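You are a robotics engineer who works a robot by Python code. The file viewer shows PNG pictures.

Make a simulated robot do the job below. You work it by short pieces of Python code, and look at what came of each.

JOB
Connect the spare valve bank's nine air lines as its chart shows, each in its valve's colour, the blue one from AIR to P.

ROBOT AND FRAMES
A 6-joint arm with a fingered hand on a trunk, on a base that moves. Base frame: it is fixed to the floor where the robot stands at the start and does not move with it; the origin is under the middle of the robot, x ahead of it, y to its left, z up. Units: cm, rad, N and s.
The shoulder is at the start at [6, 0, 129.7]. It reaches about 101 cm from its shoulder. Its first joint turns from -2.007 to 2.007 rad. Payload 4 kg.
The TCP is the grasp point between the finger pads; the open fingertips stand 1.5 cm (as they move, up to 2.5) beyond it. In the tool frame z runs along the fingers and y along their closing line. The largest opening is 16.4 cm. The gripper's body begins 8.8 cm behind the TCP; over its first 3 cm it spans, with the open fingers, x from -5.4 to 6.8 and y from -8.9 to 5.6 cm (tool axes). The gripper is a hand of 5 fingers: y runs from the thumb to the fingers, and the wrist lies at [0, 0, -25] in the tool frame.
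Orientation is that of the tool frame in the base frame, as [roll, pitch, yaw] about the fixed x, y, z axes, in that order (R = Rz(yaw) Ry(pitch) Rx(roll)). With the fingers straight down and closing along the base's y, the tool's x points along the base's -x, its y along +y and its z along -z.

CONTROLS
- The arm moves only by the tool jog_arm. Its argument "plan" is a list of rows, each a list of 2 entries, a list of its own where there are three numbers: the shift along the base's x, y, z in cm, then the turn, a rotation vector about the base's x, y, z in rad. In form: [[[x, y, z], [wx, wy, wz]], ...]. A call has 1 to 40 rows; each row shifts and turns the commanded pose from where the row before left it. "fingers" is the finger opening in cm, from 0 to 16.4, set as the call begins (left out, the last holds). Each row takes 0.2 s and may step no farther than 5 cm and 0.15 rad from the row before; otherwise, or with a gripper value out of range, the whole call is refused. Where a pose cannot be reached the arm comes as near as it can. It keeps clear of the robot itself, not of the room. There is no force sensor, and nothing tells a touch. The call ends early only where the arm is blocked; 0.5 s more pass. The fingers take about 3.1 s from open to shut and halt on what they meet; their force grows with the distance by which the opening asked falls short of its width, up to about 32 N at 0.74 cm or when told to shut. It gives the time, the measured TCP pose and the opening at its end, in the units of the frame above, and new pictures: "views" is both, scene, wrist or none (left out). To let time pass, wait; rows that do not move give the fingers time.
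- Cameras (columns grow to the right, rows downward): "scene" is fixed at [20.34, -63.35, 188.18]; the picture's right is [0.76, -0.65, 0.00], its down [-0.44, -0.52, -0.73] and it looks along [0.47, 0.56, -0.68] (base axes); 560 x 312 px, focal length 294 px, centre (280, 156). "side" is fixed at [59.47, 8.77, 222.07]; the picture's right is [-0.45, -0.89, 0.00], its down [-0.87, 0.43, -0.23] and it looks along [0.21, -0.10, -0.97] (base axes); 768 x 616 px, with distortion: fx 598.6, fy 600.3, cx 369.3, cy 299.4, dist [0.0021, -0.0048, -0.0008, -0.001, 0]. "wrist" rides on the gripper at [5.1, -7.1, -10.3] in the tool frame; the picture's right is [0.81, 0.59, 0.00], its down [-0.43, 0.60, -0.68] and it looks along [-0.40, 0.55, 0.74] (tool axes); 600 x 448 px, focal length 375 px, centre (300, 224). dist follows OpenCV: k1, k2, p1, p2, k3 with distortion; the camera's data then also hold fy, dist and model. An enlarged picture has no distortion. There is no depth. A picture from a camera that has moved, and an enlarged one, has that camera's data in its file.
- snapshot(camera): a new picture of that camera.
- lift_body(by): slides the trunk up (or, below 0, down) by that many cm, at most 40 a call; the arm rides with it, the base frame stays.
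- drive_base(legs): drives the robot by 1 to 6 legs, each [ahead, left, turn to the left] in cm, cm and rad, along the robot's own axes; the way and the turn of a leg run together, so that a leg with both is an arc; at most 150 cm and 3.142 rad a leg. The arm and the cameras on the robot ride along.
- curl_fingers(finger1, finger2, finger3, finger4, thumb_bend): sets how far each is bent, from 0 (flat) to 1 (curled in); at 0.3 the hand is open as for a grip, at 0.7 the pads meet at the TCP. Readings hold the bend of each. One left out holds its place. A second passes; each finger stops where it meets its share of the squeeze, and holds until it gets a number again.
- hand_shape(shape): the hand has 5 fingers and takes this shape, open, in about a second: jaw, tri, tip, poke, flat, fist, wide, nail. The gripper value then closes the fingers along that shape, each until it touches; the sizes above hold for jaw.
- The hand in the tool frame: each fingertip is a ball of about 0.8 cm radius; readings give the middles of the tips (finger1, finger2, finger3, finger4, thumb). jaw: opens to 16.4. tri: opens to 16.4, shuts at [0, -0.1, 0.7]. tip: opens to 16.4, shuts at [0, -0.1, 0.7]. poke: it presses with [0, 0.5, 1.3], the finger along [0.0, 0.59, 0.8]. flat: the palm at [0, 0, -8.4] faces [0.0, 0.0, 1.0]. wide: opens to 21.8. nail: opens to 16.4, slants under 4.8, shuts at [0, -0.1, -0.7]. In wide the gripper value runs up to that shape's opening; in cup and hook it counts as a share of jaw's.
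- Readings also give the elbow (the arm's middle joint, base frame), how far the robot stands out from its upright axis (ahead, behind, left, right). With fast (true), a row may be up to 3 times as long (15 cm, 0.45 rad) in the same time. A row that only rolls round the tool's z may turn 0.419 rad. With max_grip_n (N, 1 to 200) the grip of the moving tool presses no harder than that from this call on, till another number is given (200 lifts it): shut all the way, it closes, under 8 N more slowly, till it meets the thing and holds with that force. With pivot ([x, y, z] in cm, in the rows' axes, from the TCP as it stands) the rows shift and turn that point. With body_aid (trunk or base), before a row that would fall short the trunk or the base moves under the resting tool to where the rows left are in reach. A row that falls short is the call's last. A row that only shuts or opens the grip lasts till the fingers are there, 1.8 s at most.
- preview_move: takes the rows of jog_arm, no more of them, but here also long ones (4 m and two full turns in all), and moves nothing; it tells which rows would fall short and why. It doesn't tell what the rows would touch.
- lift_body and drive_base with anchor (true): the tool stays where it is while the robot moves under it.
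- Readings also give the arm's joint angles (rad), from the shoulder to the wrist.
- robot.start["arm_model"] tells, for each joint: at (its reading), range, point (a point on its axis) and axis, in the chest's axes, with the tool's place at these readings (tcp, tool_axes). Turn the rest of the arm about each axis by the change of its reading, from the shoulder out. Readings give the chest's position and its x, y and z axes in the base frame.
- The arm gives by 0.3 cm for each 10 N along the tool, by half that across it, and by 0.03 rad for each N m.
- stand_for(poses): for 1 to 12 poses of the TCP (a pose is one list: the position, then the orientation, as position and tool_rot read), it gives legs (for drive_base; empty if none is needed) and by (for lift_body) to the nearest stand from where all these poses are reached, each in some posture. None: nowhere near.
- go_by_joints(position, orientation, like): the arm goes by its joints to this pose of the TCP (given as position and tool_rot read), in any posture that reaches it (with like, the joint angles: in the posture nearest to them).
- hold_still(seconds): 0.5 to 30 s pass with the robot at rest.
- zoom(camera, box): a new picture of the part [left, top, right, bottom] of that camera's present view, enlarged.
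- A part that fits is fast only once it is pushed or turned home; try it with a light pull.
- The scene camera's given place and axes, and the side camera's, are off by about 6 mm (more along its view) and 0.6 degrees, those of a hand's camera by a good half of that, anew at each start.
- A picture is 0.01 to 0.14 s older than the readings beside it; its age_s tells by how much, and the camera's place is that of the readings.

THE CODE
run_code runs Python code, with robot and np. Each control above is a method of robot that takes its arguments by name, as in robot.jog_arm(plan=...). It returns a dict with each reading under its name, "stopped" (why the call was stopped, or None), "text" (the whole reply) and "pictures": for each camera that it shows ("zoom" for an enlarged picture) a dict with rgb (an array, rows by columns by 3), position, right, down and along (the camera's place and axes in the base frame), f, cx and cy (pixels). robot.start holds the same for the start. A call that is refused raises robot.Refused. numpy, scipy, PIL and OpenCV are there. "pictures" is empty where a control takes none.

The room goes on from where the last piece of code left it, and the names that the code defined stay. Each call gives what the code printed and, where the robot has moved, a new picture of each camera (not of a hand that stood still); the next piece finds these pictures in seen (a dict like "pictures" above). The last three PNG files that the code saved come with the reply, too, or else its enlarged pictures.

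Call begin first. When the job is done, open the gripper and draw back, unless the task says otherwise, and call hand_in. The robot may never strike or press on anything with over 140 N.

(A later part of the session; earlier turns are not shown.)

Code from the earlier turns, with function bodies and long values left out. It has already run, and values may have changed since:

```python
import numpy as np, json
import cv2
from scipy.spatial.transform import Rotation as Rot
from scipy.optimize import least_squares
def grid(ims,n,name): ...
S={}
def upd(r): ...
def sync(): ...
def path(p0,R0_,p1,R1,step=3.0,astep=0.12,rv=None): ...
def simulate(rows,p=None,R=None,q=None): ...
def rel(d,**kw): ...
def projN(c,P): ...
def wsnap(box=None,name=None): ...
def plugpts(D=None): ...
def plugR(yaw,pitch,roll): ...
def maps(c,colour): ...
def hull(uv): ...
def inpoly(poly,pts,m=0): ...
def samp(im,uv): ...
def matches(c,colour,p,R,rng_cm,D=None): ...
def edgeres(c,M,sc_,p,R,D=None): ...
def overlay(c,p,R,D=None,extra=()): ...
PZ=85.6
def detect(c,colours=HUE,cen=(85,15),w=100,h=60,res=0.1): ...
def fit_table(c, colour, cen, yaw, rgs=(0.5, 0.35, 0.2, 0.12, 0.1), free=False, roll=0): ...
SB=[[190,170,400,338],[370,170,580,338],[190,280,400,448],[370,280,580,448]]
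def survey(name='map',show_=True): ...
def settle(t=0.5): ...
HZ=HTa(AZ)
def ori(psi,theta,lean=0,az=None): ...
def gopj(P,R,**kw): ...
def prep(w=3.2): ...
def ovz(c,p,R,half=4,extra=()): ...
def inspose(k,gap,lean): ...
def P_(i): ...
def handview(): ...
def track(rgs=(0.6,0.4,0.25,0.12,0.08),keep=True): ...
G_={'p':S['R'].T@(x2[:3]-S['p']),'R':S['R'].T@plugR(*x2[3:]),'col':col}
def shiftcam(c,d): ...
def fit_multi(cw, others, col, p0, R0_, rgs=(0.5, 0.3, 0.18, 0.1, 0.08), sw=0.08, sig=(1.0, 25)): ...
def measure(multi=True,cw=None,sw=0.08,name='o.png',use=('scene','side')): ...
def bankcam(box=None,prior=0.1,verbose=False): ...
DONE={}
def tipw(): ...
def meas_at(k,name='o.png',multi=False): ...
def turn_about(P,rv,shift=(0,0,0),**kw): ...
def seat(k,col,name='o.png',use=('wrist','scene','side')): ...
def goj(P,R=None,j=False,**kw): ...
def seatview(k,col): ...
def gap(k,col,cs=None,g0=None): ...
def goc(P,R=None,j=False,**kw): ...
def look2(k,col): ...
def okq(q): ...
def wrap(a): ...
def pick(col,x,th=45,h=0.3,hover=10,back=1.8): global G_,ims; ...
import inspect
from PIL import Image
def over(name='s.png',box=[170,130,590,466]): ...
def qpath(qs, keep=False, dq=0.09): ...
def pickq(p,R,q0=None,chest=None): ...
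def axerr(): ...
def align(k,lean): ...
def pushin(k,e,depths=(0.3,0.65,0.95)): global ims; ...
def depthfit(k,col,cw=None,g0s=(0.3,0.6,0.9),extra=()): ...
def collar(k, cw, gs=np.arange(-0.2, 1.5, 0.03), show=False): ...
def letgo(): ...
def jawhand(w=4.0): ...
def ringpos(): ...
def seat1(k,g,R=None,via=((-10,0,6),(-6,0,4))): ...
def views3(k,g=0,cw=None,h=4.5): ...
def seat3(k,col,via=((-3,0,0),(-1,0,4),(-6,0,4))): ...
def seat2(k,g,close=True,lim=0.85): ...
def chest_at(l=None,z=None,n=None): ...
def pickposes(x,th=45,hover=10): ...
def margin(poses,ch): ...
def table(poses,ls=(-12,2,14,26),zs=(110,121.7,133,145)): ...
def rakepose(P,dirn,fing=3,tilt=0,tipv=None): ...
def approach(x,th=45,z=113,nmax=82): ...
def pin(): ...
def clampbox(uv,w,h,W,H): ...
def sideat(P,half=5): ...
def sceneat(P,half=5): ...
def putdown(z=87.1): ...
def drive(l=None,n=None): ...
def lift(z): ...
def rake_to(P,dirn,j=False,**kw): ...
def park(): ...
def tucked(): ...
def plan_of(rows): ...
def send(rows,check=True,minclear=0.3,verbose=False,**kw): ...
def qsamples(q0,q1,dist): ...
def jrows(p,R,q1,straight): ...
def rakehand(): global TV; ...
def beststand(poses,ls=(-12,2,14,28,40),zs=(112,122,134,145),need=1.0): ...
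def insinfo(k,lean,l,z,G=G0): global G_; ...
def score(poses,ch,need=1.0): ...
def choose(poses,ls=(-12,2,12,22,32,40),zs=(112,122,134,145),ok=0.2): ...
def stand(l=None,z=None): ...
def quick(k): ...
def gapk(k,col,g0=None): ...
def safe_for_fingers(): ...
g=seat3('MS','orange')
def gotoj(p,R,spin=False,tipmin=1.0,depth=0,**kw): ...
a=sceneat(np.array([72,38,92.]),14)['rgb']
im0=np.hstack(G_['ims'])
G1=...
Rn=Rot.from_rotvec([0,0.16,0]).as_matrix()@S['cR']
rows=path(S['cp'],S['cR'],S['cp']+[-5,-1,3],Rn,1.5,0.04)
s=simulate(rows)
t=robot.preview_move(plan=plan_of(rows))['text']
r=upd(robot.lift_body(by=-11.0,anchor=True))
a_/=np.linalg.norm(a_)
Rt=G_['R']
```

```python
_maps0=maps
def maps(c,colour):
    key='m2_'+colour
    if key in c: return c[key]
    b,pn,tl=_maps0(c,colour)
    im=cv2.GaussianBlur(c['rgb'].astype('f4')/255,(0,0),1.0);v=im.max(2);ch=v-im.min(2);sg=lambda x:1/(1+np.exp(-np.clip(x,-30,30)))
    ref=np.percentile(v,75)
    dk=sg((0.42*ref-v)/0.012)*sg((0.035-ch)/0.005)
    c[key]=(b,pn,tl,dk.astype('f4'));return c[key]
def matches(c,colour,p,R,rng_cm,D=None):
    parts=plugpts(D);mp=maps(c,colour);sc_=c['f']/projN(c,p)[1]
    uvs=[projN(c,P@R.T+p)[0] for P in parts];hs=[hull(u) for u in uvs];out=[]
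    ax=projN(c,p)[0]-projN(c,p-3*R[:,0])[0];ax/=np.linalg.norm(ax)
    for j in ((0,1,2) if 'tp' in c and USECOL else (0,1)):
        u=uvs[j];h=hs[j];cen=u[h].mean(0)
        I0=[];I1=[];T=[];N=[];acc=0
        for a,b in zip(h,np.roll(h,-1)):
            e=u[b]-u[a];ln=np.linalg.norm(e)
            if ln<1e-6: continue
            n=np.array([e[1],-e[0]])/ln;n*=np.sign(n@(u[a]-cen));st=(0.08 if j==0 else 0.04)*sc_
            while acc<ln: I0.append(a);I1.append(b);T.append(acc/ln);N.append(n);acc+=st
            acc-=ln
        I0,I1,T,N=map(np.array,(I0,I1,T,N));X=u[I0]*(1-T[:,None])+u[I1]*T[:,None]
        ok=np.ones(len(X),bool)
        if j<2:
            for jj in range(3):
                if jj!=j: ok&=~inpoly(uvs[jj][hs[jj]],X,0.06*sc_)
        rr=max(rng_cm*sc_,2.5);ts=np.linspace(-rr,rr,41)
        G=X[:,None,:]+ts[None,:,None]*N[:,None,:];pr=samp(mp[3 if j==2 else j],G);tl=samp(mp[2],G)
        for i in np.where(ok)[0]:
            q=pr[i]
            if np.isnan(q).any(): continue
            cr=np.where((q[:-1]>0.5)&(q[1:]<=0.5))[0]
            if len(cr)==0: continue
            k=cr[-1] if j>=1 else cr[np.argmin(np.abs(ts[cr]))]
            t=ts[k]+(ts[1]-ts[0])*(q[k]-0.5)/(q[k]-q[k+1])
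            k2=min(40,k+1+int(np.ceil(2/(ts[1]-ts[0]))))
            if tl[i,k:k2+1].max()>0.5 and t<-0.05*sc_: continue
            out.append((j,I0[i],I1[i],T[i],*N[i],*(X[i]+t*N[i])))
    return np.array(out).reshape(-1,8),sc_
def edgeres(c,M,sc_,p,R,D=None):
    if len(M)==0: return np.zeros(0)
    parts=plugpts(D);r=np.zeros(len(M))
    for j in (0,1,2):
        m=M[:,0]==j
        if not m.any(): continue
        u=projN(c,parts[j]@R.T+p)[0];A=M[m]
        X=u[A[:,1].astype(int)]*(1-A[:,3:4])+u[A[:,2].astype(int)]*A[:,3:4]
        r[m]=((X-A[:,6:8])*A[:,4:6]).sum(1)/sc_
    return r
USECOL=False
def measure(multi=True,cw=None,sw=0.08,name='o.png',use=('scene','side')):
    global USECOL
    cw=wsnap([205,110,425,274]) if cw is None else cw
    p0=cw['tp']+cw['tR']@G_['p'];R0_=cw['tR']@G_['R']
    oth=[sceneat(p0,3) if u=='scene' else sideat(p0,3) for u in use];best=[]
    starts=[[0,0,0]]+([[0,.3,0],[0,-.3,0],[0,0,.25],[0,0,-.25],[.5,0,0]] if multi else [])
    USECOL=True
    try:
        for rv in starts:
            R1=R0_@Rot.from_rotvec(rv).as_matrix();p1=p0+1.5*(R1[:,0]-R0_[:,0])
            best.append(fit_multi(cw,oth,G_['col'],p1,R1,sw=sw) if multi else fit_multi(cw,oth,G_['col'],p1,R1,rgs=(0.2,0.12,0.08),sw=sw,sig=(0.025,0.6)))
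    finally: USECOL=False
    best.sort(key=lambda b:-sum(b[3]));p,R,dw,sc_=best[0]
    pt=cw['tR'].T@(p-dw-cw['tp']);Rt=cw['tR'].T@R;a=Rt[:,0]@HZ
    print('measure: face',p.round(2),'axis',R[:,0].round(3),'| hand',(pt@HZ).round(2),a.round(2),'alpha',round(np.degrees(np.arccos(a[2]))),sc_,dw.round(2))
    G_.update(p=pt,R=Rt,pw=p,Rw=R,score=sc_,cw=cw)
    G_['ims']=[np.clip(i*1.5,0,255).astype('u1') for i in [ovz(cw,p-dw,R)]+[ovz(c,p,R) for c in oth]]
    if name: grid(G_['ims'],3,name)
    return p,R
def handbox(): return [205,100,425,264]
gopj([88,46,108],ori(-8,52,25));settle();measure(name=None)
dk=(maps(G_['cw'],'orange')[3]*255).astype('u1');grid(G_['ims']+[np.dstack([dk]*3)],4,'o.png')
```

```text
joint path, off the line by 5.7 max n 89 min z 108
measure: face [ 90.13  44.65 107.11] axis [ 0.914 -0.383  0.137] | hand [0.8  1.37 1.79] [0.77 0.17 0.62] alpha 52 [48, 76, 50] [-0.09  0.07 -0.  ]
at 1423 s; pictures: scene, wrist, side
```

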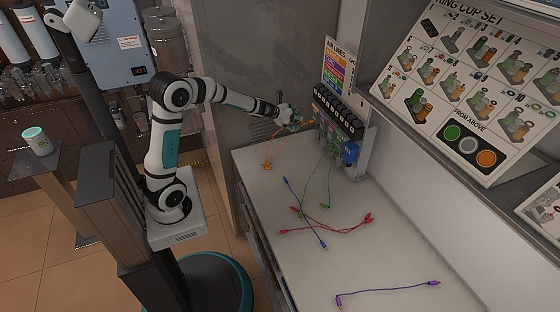

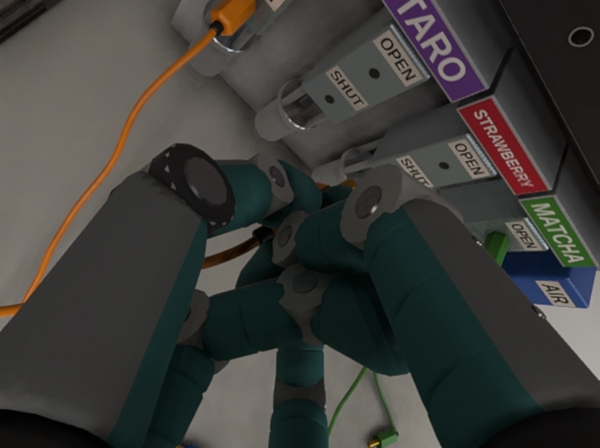

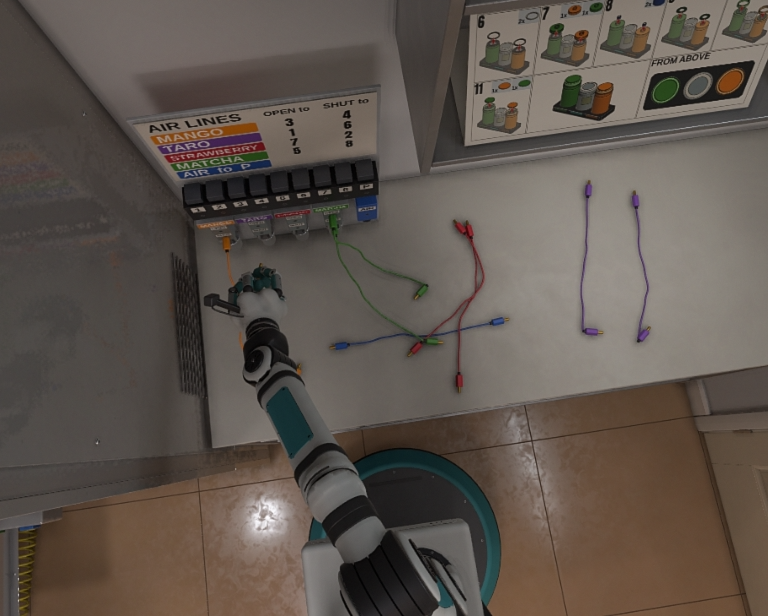

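```python
def align(k,lean,multi=False):
    p_,R_=inspose(k,4,lean);gotoj(p_,R_);settle()
    e=meas_at(k,multi=multi);assert np.abs(e[1:]).max()<1.5 and abs(e[0]+4)<1.2
    turn_about(tipw(),np.radians(axerr())*0.8,shift=[-1.6-e[0],-e[1],-e[2]],step=1.0,astep=0.04);settle()
    e=meas_at(k);assert np.abs(e[1:]).max()<0.6 and abs(e[0]+1.6)<0.5
    turn_about(tipw(),np.radians(axerr())*0.8,shift=[-0.5-e[0],-e[1],-e[2]],step=0.5,astep=0.03);settle()
    e=meas_at(k);print('axis err',axerr().round(1),S['q']);return e
p_,R_=inspose('MO',8,25);gotoj(p_+[0,0,2],R_);print(S['q'])
e=align('MO',25)
```

```text
[-0.449  0.361  0.     1.763  0.143  0.237  1.517]
holes ['MO'] [-0.04 -0.05 -0.02] 0.1
measure: face [ 95.23  52.32 103.6 ] axis [ 1.    -0.004  0.012] | hand [0.82 1.35 1.73] [0.77 0.17 0.61] alpha 52 [45, 56, 0] [-0.02  0.   -0.  ]
  tip-hole [-4.1  -0.02  0.06]
holes ['SS'] [-0.03  0.03 -0.07] 0.1
measure: face [ 97.65  52.35 103.57] axis [0.999 0.012 0.031] | hand [0.84 1.35 1.75] [0.79 0.16 0.6 ] alpha 53 [42, 38, 0] [-0.08  0.    0.  ]
  tip-hole [-1.68  0.03  0.06]
holes ['SS'] [-0.05 -0.02 -0.  ] 0.1
measure: face [ 98.85  52.29 103.5 ] axis [1.    0.013 0.025] | hand [0.79 1.59 2.06] [0.8  0.14 0.58] alpha 54 [41, 54, 0] [-0.19  0.09  0.32]
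  tip-hole [-0.47 -0.02 -0.02]
axis err [-0.   1.4 -0.6] [-0.387  0.571  0.     1.485  0.251  0.342  1.382]
at 1431 s; pictures: scene, wrist, side, o.png
```

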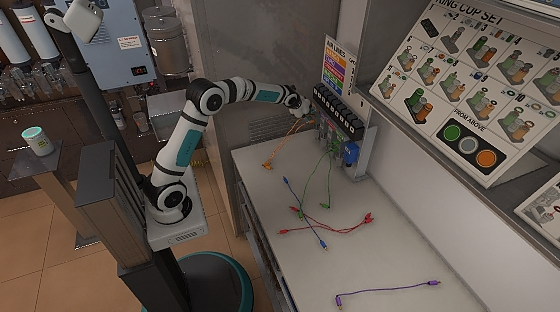

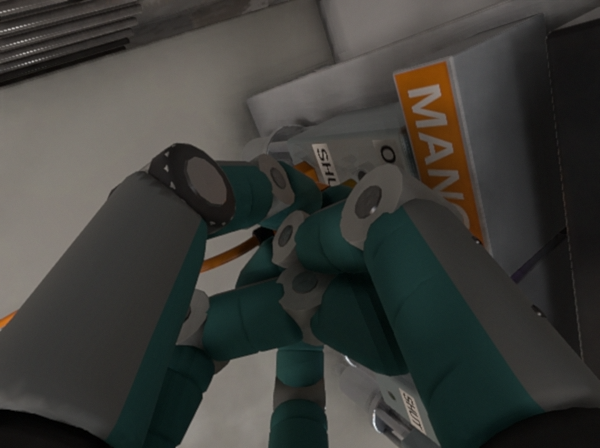

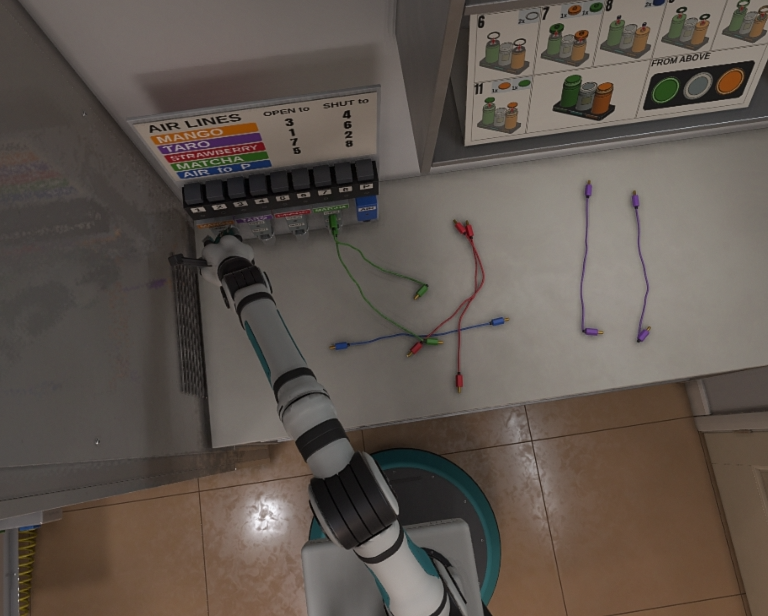

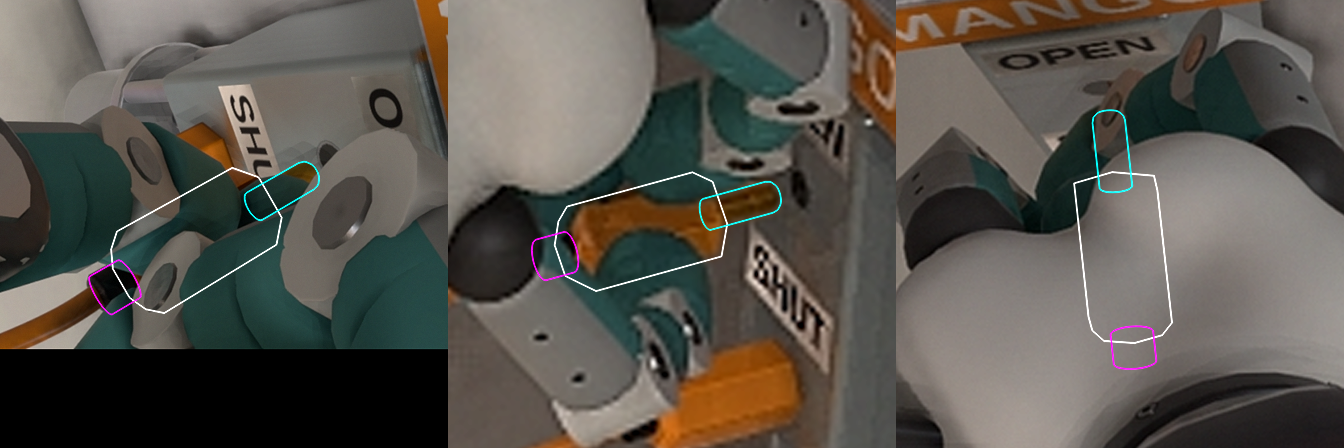

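```python
def fit_multi(cw,others,col,p0,R0_,rgs=(0.5,0.3,0.18,0.1,0.08),sw=0.08,sig=(1.0,25)):
    x=np.zeros(9);un=lambda x:(p0+x[:3],R0_@Rot.from_rotvec(x[3:6]).as_matrix())
    views=[cw]+others
    for rg in rgs:
        p,R=un(x);Ms=[matches(c,col,p-(x[6:] if i==0 else 0),R,rg) for i,c in enumerate(views)];fs=rg/0.1
        def f(x):
            p,R=un(x)
            r=np.concatenate([edgeres(c,M,s_,p-(x[6:] if i==0 else 0),R)/(0.03 if i==0 else 0.05) for i,(c,(M,s_)) in enumerate(zip(views,Ms))])
            return np.concatenate([np.sign(r)*fs*np.sqrt(np.log1p((r/fs)**2)),(x[:3]-x[6:])/sig[0],x[3:6]/np.radians(sig[1]),x[6:]/sw*1.5])
        x=least_squares(f,x,max_nfev=30).x
    p,R=un(x);sc_=[]
    for i,c in enumerate(views):
        pp=p-(x[6:] if i==0 else 0);M,s_=matches(c,col,pp,R,0.08);sc_.append(int((np.abs(edgeres(c,M,s_,pp,R))<(0.02 if i==0 else 0.035)).sum()))
    return p,R,x[6:],sc_
G_['p']=HZ@np.array([0.83,1.36,1.76])
e=meas_at('MO');assert np.abs(e[1:]).max()<0.2
pushin('MO',e,depths=(0.35,0.7,0.95))
```

```text
holes ['SS'] [-0.05 -0.02 -0.  ] 0.1
measure: face [ 98.85  52.32 103.51] axis [1.    0.011 0.018] | hand [0.83 1.37 1.77] [0.79 0.15 0.59] alpha 54 [39, 52, 0] [-0.01  0.02  0.02]
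  tip-hole [-0.47  0.   -0.02]
  hand depth [ 0.47  0.01 -0.  ] dev [-0.04  0.04  0.  ]  f2[1.05, 0.72, -0.01] f3[-0.54, 2.2, 0.31] f4[2  th[-0.11, -0.08, -0.11]
  hand depth [0.82 0.01 0.02] dev [-0.04  0.05  0.02]  f2[1.02, 0.67, -0.02] f3[-0.69, 2.09, 0.34] f4[  th[-0.11, -0.08, -0.11]
  hand depth [ 0.95 -0.11  0.05] dev [-0.16 -0.07  0.05]  f2[0.94, 0.45, 0.0] f3[-0.69, 2.09, 0.34] f4[2.  th[-0.11, -0.08, -0.11]
at 1435 s; pictures: scene, wrist, side, o.png
```

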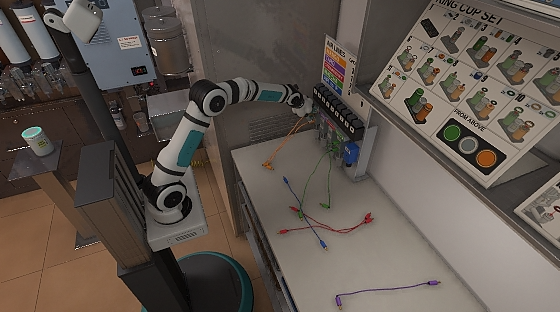

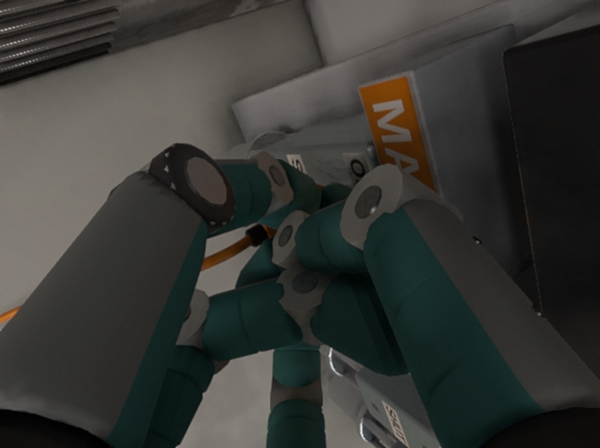

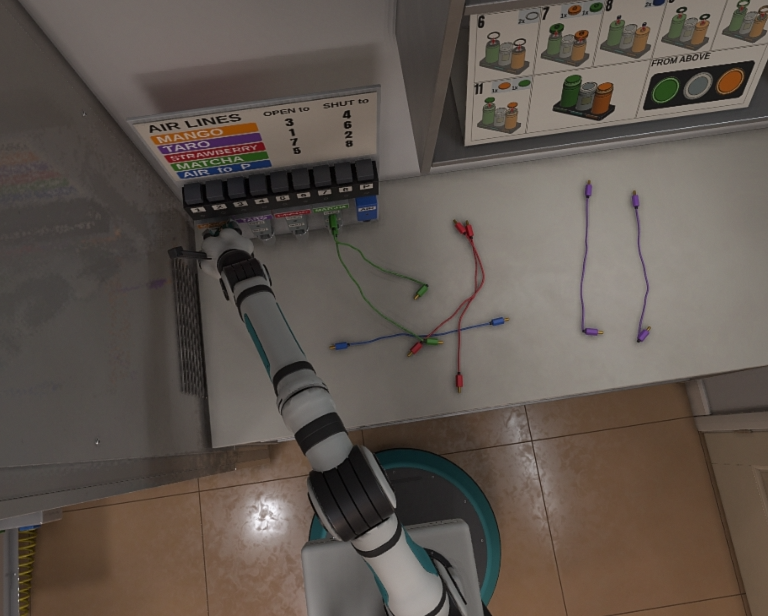

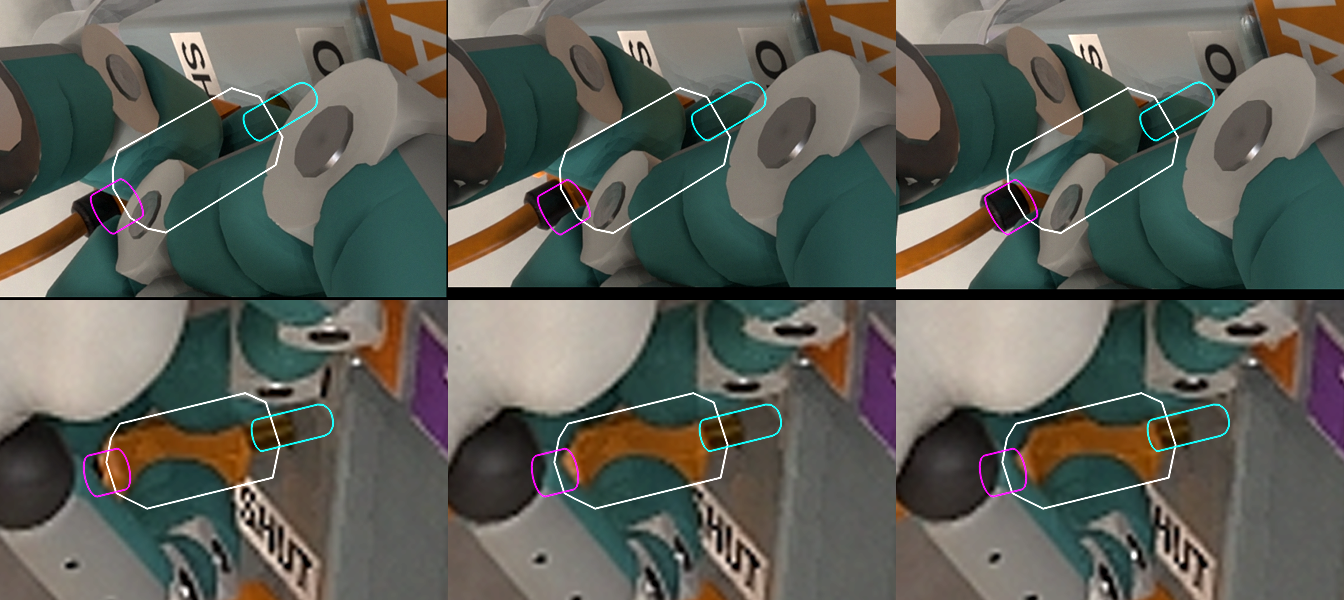

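```python
def stage2(k,col,**kw):
    global g,im0
    letgo();safe_for_fingers();g=gapk(k,col,0.55);im0=S['gapim'].copy();Image.fromarray(im0).save('o.png')
    assert 0.2<g[0]<0.9 and g[1]>70
    jawhand();e,cw=seat1(k,g[0],**kw);grid([np.hstack(views3(k,g[0]))[50:400],im0[50:400]],1,'o.png')
stage2('MO','orange')
```

```text
f1[-1.15, 0.84, -2.65] f2[0.76, 0.59, -0.28] f3[-1.02, 2.84, 0.47] f4[2.19, 0.04, -5.21] th[-0.71, -2.07, 0.46] [-0.18 -0.29 -0.15]
gap MO (np.float64(0.65), 71, array([-2.6,  8.9, -8.8]))
joint path, off the line by 4.7 max n 92 min z 110
holes ['TO'] [-0.02 -0.05  0.05] 0.2
ring [-5.5  -0.02  0.04] [-0.613  0.691  0.     1.813  0.749 -1.002  1.468]
holes ['TS'] [-0.   -0.02  0.02] 0.1
ring [-2.55  0.12 -0.02] [-0.02  0.27 -0.09] f1[2.6, -0.8, 0.72] f2[1.56, 2.14, 0.54] f3[-1.51, 2.24, 0.7] f4[-2.69, -0.9, 0.71] th[0.01, -2.77, 0.62]
at 1461 s; pictures: scene, wrist, side, o.png
```

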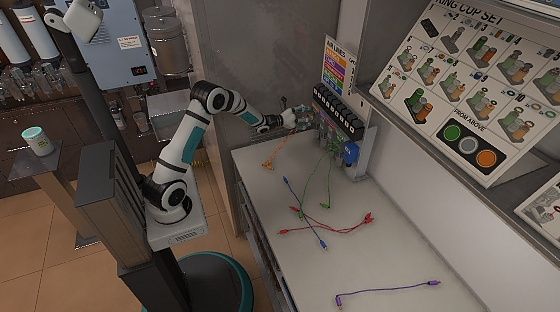

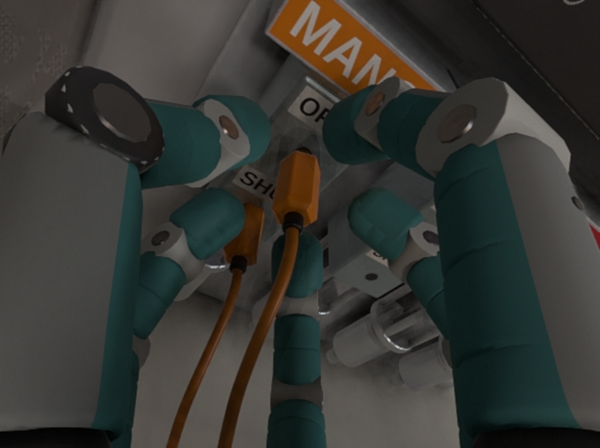

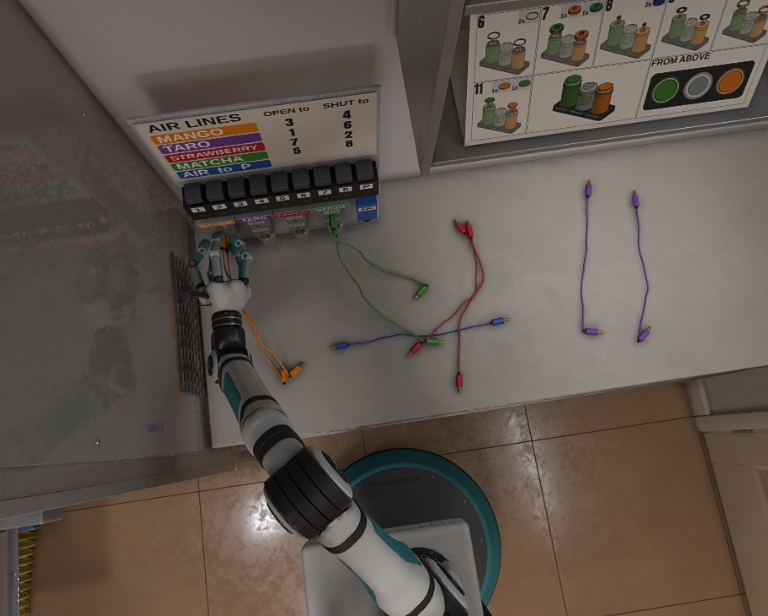

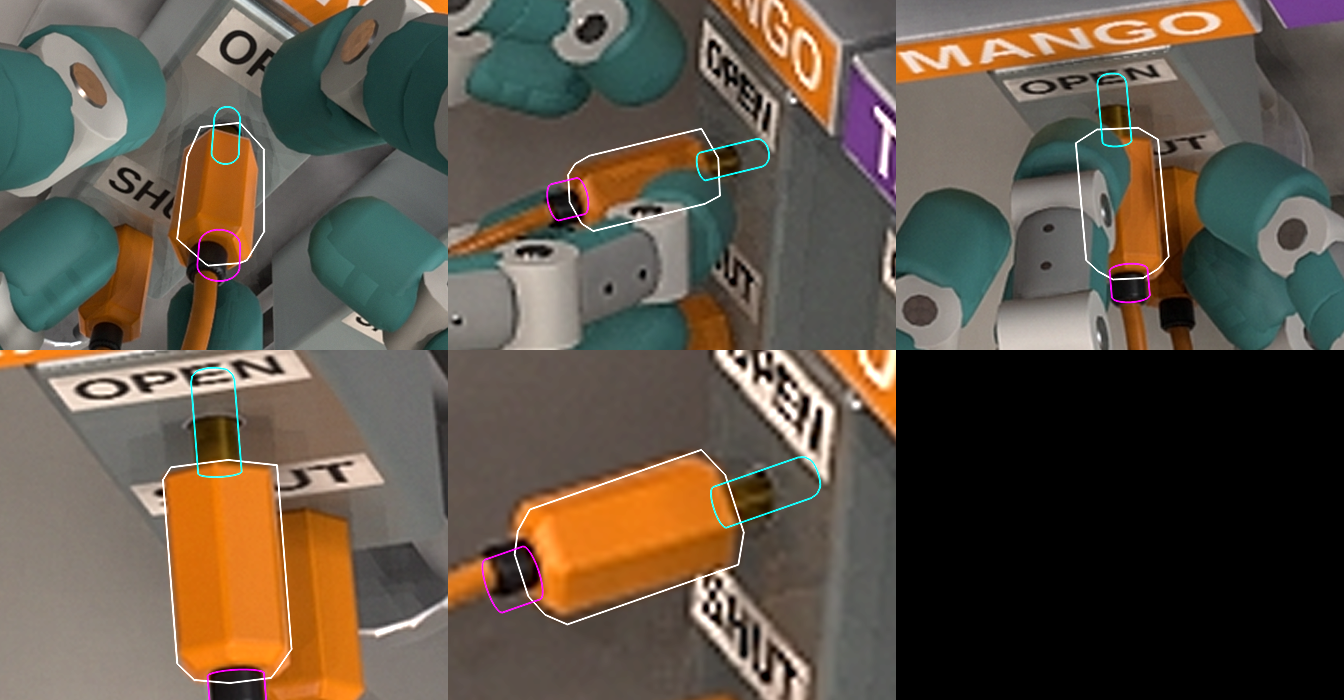

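```python
rel([0,-0.1,0]);seat2('MO',0.8);g=seat3('MO','orange')
if abs(g)<0.15: DONE['MO']='orange'
gopj([80,40,113],ori(-20,50,5));lift(122);park();out=survey()
```

```text
closed [1.04 1.22 1.32 1.14 1.16] [0.05 0.17 0.19]
push (moved, give) [(0.01, -0.19), (0.24, -0.16), (0.2, -0.4), (0.33, -0.47), (0.43, -0.57), (0.72, -0.48), (0.82, -0.58), (0.85, -0.75), (0.87, -0.93)]
rest 0.83 pulled 0.82 back 0.82
gap MO (np.float64(-0.03), 77, array([ 0.3,  0.1, 39.5]))
chest [ 20.44  22.01 121.58] None
joint path, off the line by 21.2 max n 92 min z 112
Traceback (most recent call last):
  File "code139", line 3, in <module>
    gopj([80,40,113],ori(-20,50,5));lift(122);park();out=survey()
                                              ~~~~^^
  File "code108", line 5, in park
    gopj([72,c[1]-30,112] if c[1]<12 else [64,c[1]-38,112],ori(-60,20),spin=True)
    ~~~~^^^^^^^^^^^^^^^^^^^^^^^^^^^^^^^^^^^^^^^^^^^^^^^^^^^^^^^^^^^^^^^^^^^^^^^^^
  File "code47", line 16, in gopj
    def gopj(P,R,**kw): return gotoj(np.array(P,float)-R@PINT,R,**kw)
                               ~~~~~^^^^^^^^^^^^^^^^^^^^^^^^^^^^^^^^^
  File "code128", line 12, in gotoj
    assert not bad,'path strays'
           ^^^^^^^
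AssertionError: path strays
at 1489 s; pictures: scene, wrist, side, o.png
```

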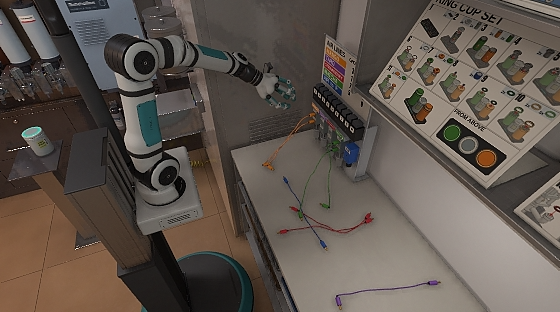

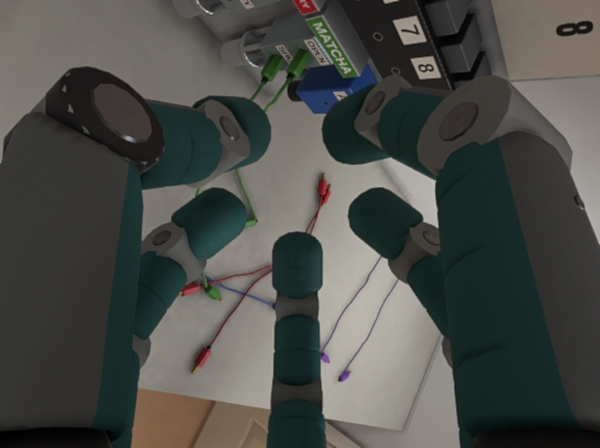

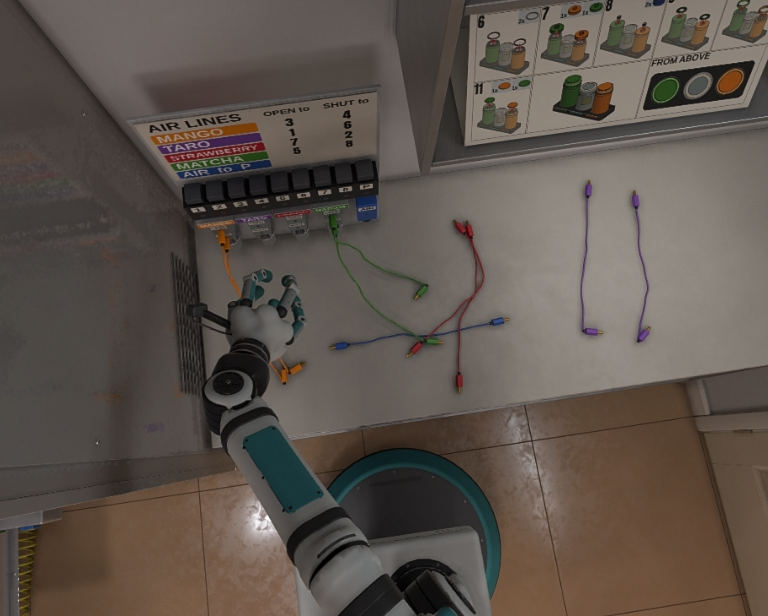

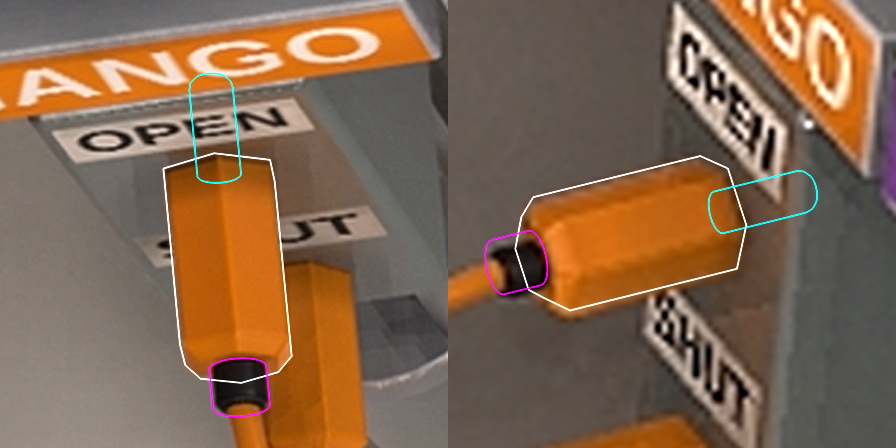

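```python
_gotoj1=gotoj
def gotoj(p,R,depth=0,**kw):
    try: return _gotoj1(p,R,**kw)
    except AssertionError as ex:
        if depth>=3 or not any(w in str(ex) for w in('strays','tips too near')): raise
    p=np.array(p,float);Rm=Rot.from_rotvec(Rot.from_matrix(R@S['cR'].T).as_rotvec()/2).as_matrix()@S['cR'];pm=(p+S['cp'])/2
    q=pickq(pm,Rm)
    if q is not None and abs(q[5])<0.12:
        ax=np.cross([0,0,1.],Rm[:,2]);ax/=np.linalg.norm(ax);Rm=Rot.from_rotvec(ax*0.25).as_matrix()@Rm
    gotoj(pm,Rm,depth+1,**kw);return gotoj(p,R,depth+1,**kw)
park();out=survey()
```

```text
joint path, off the line by 21.2 max n 92 min z 112
joint path, off the line by 16.9 max n 83 min z 112
0 blue [76.24 32.6 ] 90.2 (161, 0.011)
1 blue [76.85 -6.61] -84.7 (153, 0.01)
2 green [85.59 11.87] 128.8 (148, 0.019)
3 green [74.01  9.33] -102.7 (150, 0.02)
4 orange [72.68 44.9 ] -2.7 (92, 0.033)
5 orange [73.1  40.94] -65.1 (166, 0.024)
6 red [72.56 15.41] 126.4 (157, 0.008)
7 red [63.25  6.11] 172.0 (162, 0.012)
at 1500 s; pictures: scene, wrist, side, map.png
```

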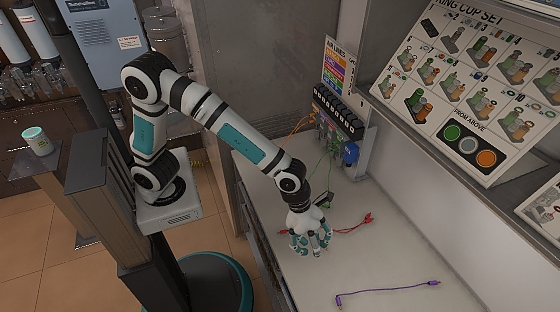

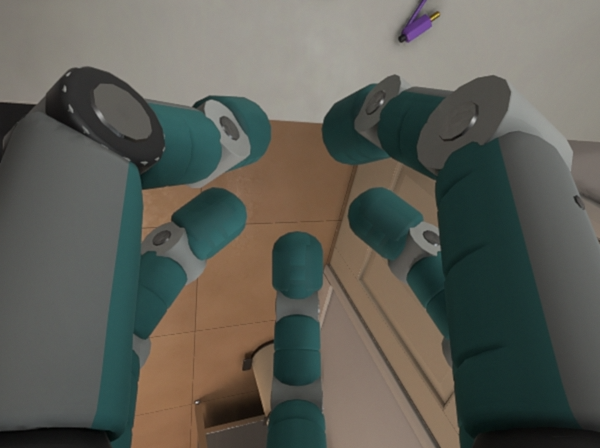

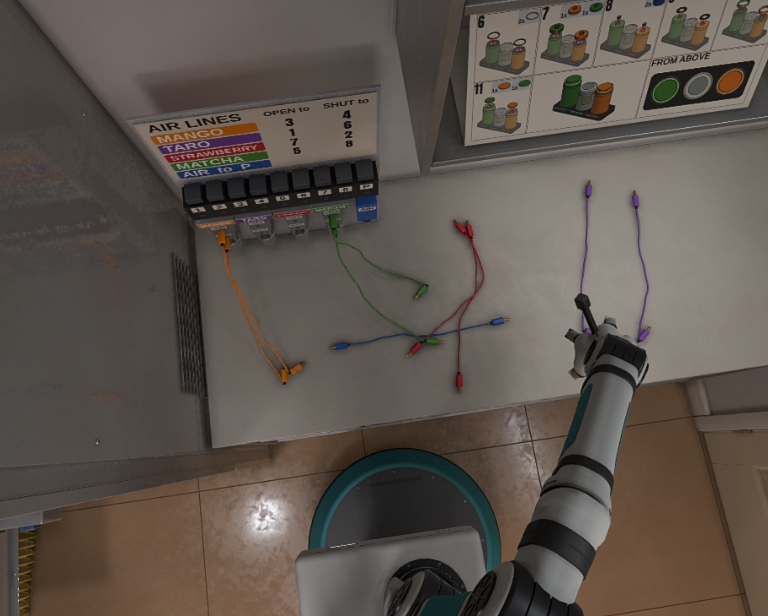

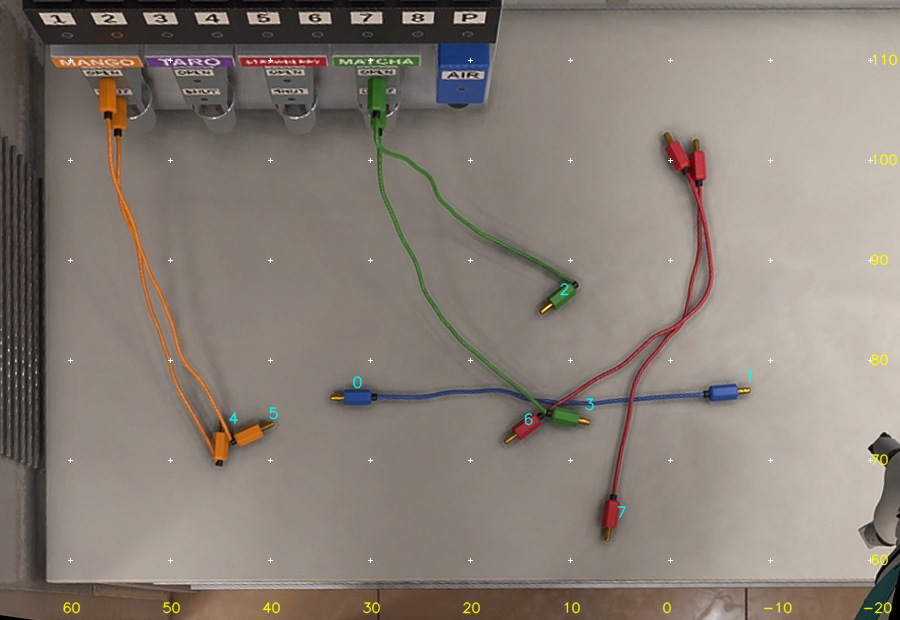

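```python
x=P_(1);print(choose(pickposes(x)))
prep(3.0);approach(x,z=104);pick('blue',x)
gopj([77,-25,92],ori(-80,48,5));a=over(None)
gopj([78,-24,108],ori(-75,55,5));b=over(None);c=sceneat(np.array([77,5,90.]),14)['rgb']
grid([a,b,c],2,'s.png')
```

```text
(None, np.float64(0.55))
f1[-1.17, 0.95, -2.59] f2[1.87, 1.26, -0.84] f3[-0.61, 2.25, -0.63] f4[2.11, 0.04, -4.99] th[-0.72, -2.16, -0.74] [0.89, 0.69, 0.69, 1.0, 0.57]
joint path, off the line by 14.6 max n 85 min z 104
joint path, off the line by 13.8 max n 80 min z 108
look [ 76.75  -6.74  85.6  -84.87   1.07   1.88] (119, 0.005)
down [0.13 0.05 0.16] f1[-1.17, 0.9, -2.86] f2[1.87, 1.26, -0.84] f3[-0.58, 2.1, -0.84] f4[2.21, -0.05, -5.23] th[-0.72, -2.16, -0.74]
closed f1[-1.22, 0.9, -2.68] f2[1.1, 0.84, -0.27] f3[-0.47, 1.59, -0.05] f4[2.21, -0.05, -5.23] th[-0.27, -0.62, 0.08]
lifted f1[-1.22, 0.9, -2.68] f2[1.01, 0.78, -0.27] f3[-0.52, 1.86, 0.12] f4[2.21, -0.05, -5.23] th[-0.12, -0.47, 0.02]
measure: face [76.17 -7.18 89.79] axis [ 0.067 -0.997 -0.04 ] | hand [0.43 0.85 1.72] [0.68 0.1  0.73] alpha 43 [90, 78, 16] [ 0.06  0.06 -0.02]
at 1546 s; pictures: scene, wrist, side, look.png, o.png, s.png
```

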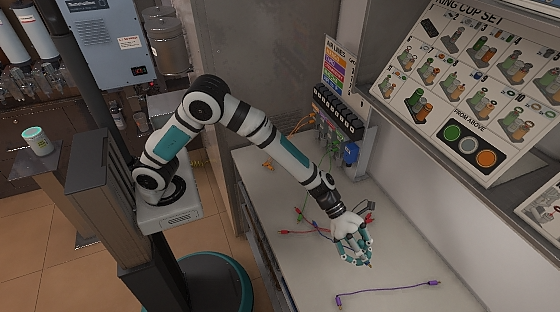

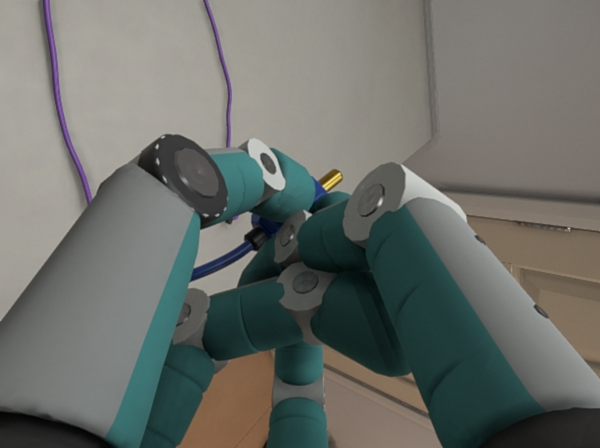

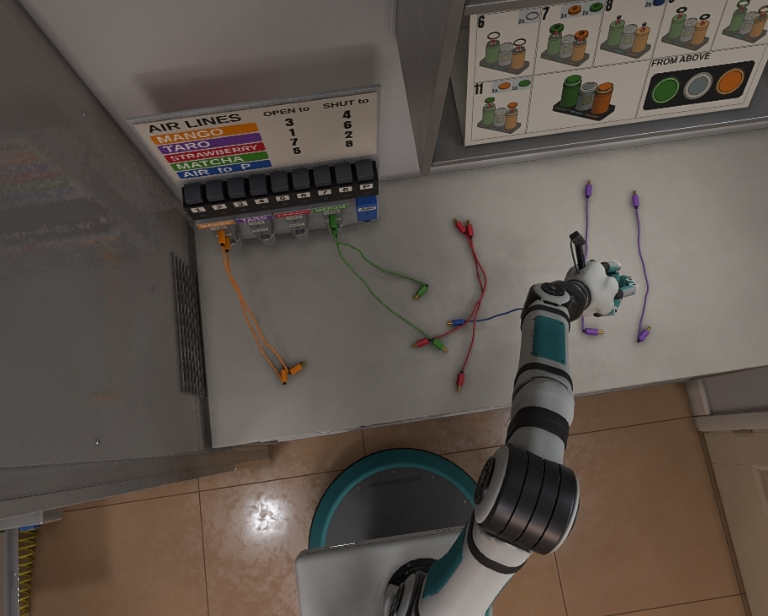

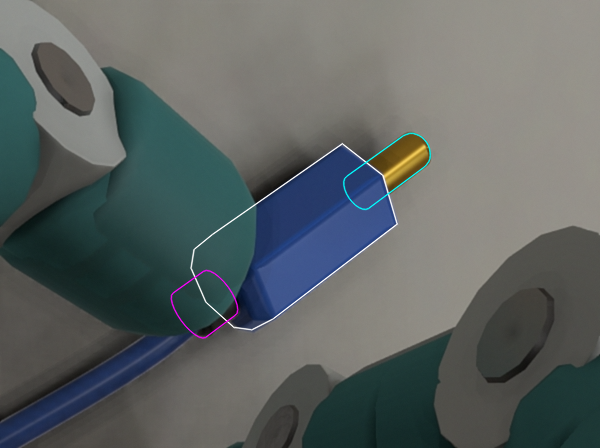

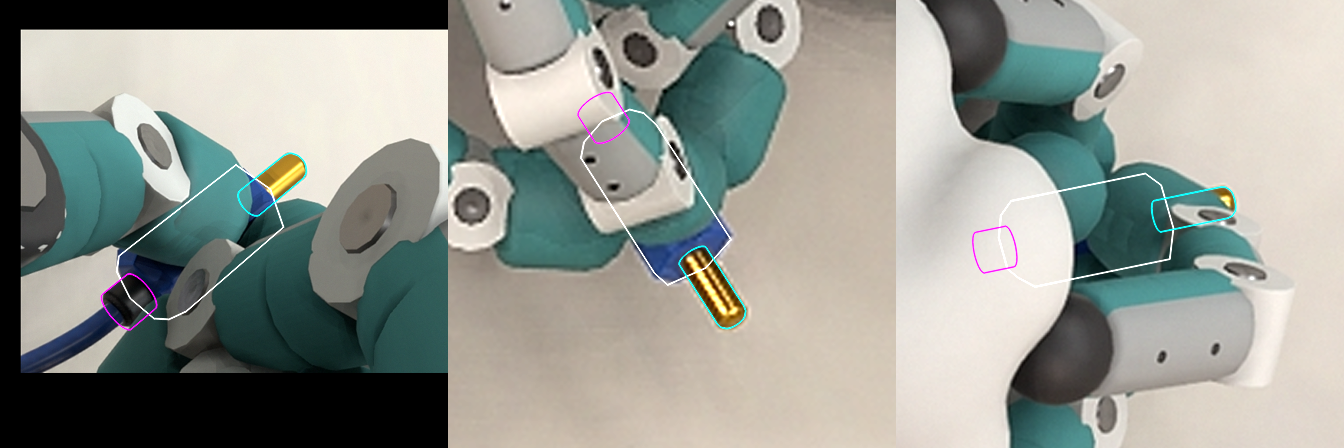

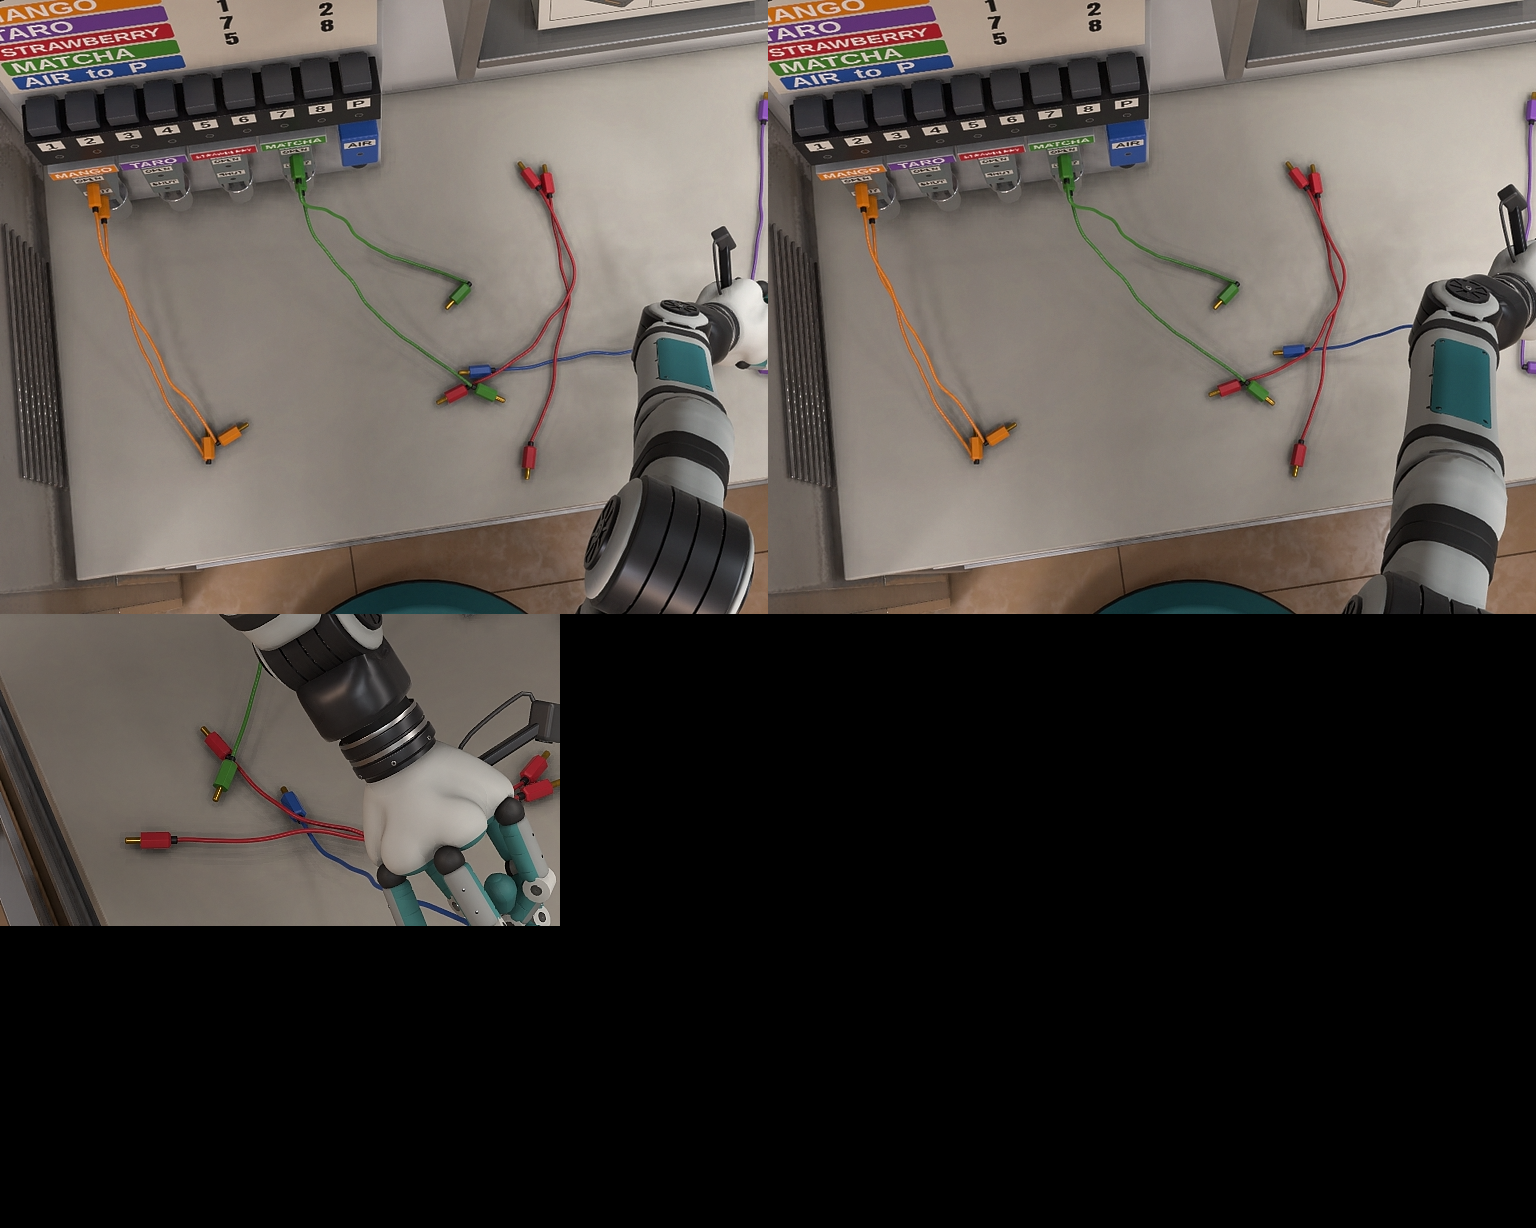

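```python
gopj([77,-17,119],ori(-70,60,5));gopj([75,-16,127],ori(-65,62,5));settle(0.5);a=sceneat(np.array([77,-5,92.]),14)['rgb']
Image.fromarray(a).save('s.png')
```

```text
at 1550 s; pictures: scene, wrist, side, s.png
```

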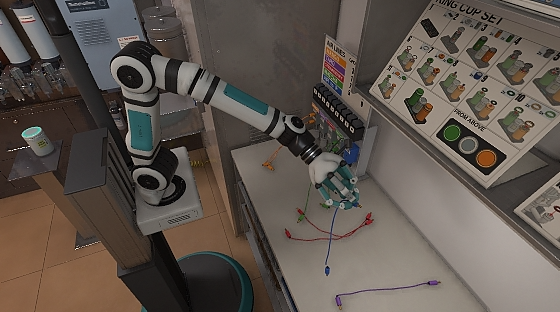

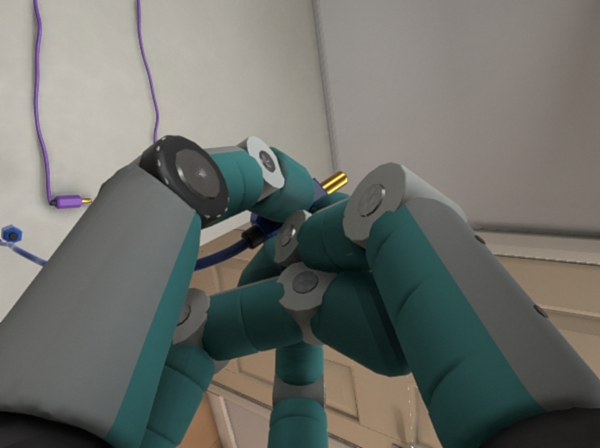

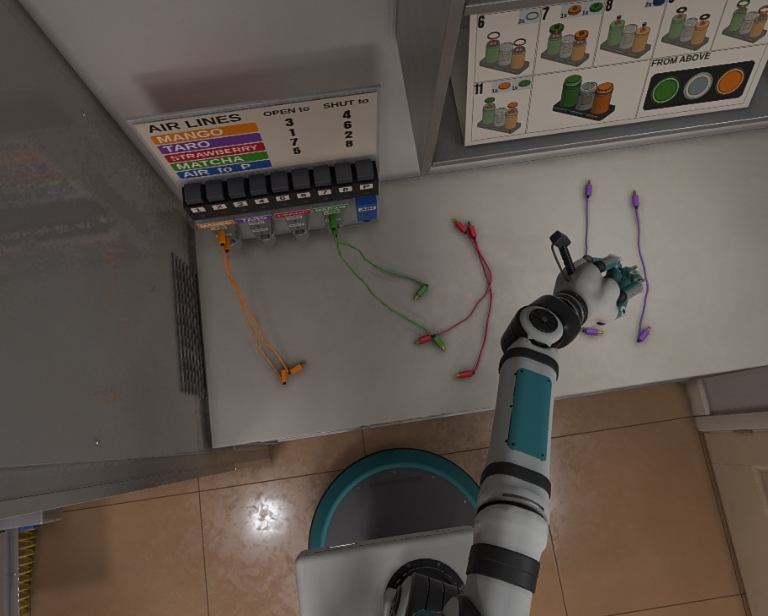

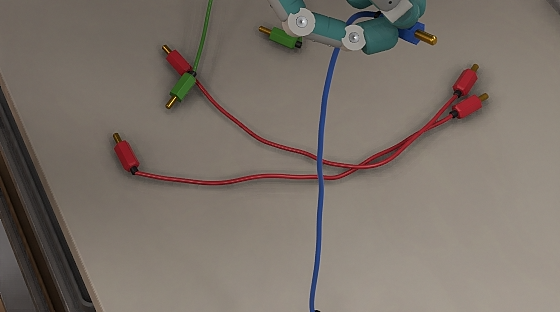

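```python
for P,hd,th in (([75,-19,123.5],-60,60),([80,-19.5,122],-60,58),([87,-20,116],-55,52),([94,-20,109],-50,45),([100,-20,100],-40,45),([103,-20,91],-25,45)): gopj(P,ori(hd,th,5))
putdown(87.5);gopj([76,0,112],ori(-30,30,0));drive(2,20.5)
print(SB)
def find(col,P,half=9):
    c=sideat(np.r_[P[:2],PZ],half);out=[]
    for cl,Q,yw,s in detect(c,cen=P[:2],w=2*half,h=2*half,colours=[col]) if False else detect(c):
        if cl!=col: continue
        x,qq=fit_table(c,cl,Q,yw)
        if qq[0]>90 and qq[1]<0.04: out.append((np.linalg.norm(x[:2]-P[:2]),x,qq))
    out.sort(key=lambda o:o[0]);print([(o[1][[0,1,3]].round(1),o[2]) for o in out]);Image.fromarray(overlay(c,out[0][1][:3],plugR(*out[0][1][3:])) if out else c['rgb']).save('s.png');return out[0][1]
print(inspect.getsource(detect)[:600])
x=find('purple',np.array([105,-33.]))
```

```text
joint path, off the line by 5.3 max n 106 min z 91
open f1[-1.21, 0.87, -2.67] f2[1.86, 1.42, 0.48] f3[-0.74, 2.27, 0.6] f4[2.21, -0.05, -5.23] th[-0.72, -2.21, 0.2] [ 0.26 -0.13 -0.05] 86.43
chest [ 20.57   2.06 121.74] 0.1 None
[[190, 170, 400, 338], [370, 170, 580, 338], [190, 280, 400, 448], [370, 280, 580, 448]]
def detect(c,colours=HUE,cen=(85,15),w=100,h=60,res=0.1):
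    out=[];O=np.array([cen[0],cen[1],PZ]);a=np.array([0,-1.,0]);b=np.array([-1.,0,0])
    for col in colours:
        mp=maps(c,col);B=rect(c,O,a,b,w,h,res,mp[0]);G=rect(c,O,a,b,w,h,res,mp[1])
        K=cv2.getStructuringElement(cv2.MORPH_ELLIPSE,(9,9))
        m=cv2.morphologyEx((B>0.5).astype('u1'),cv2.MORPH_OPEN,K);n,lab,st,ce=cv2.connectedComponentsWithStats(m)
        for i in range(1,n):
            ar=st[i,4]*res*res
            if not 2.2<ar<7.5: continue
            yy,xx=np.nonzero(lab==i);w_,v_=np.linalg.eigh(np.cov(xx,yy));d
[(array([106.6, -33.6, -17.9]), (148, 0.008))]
at 1580 s; pictures: scene, wrist, side, s.png
```

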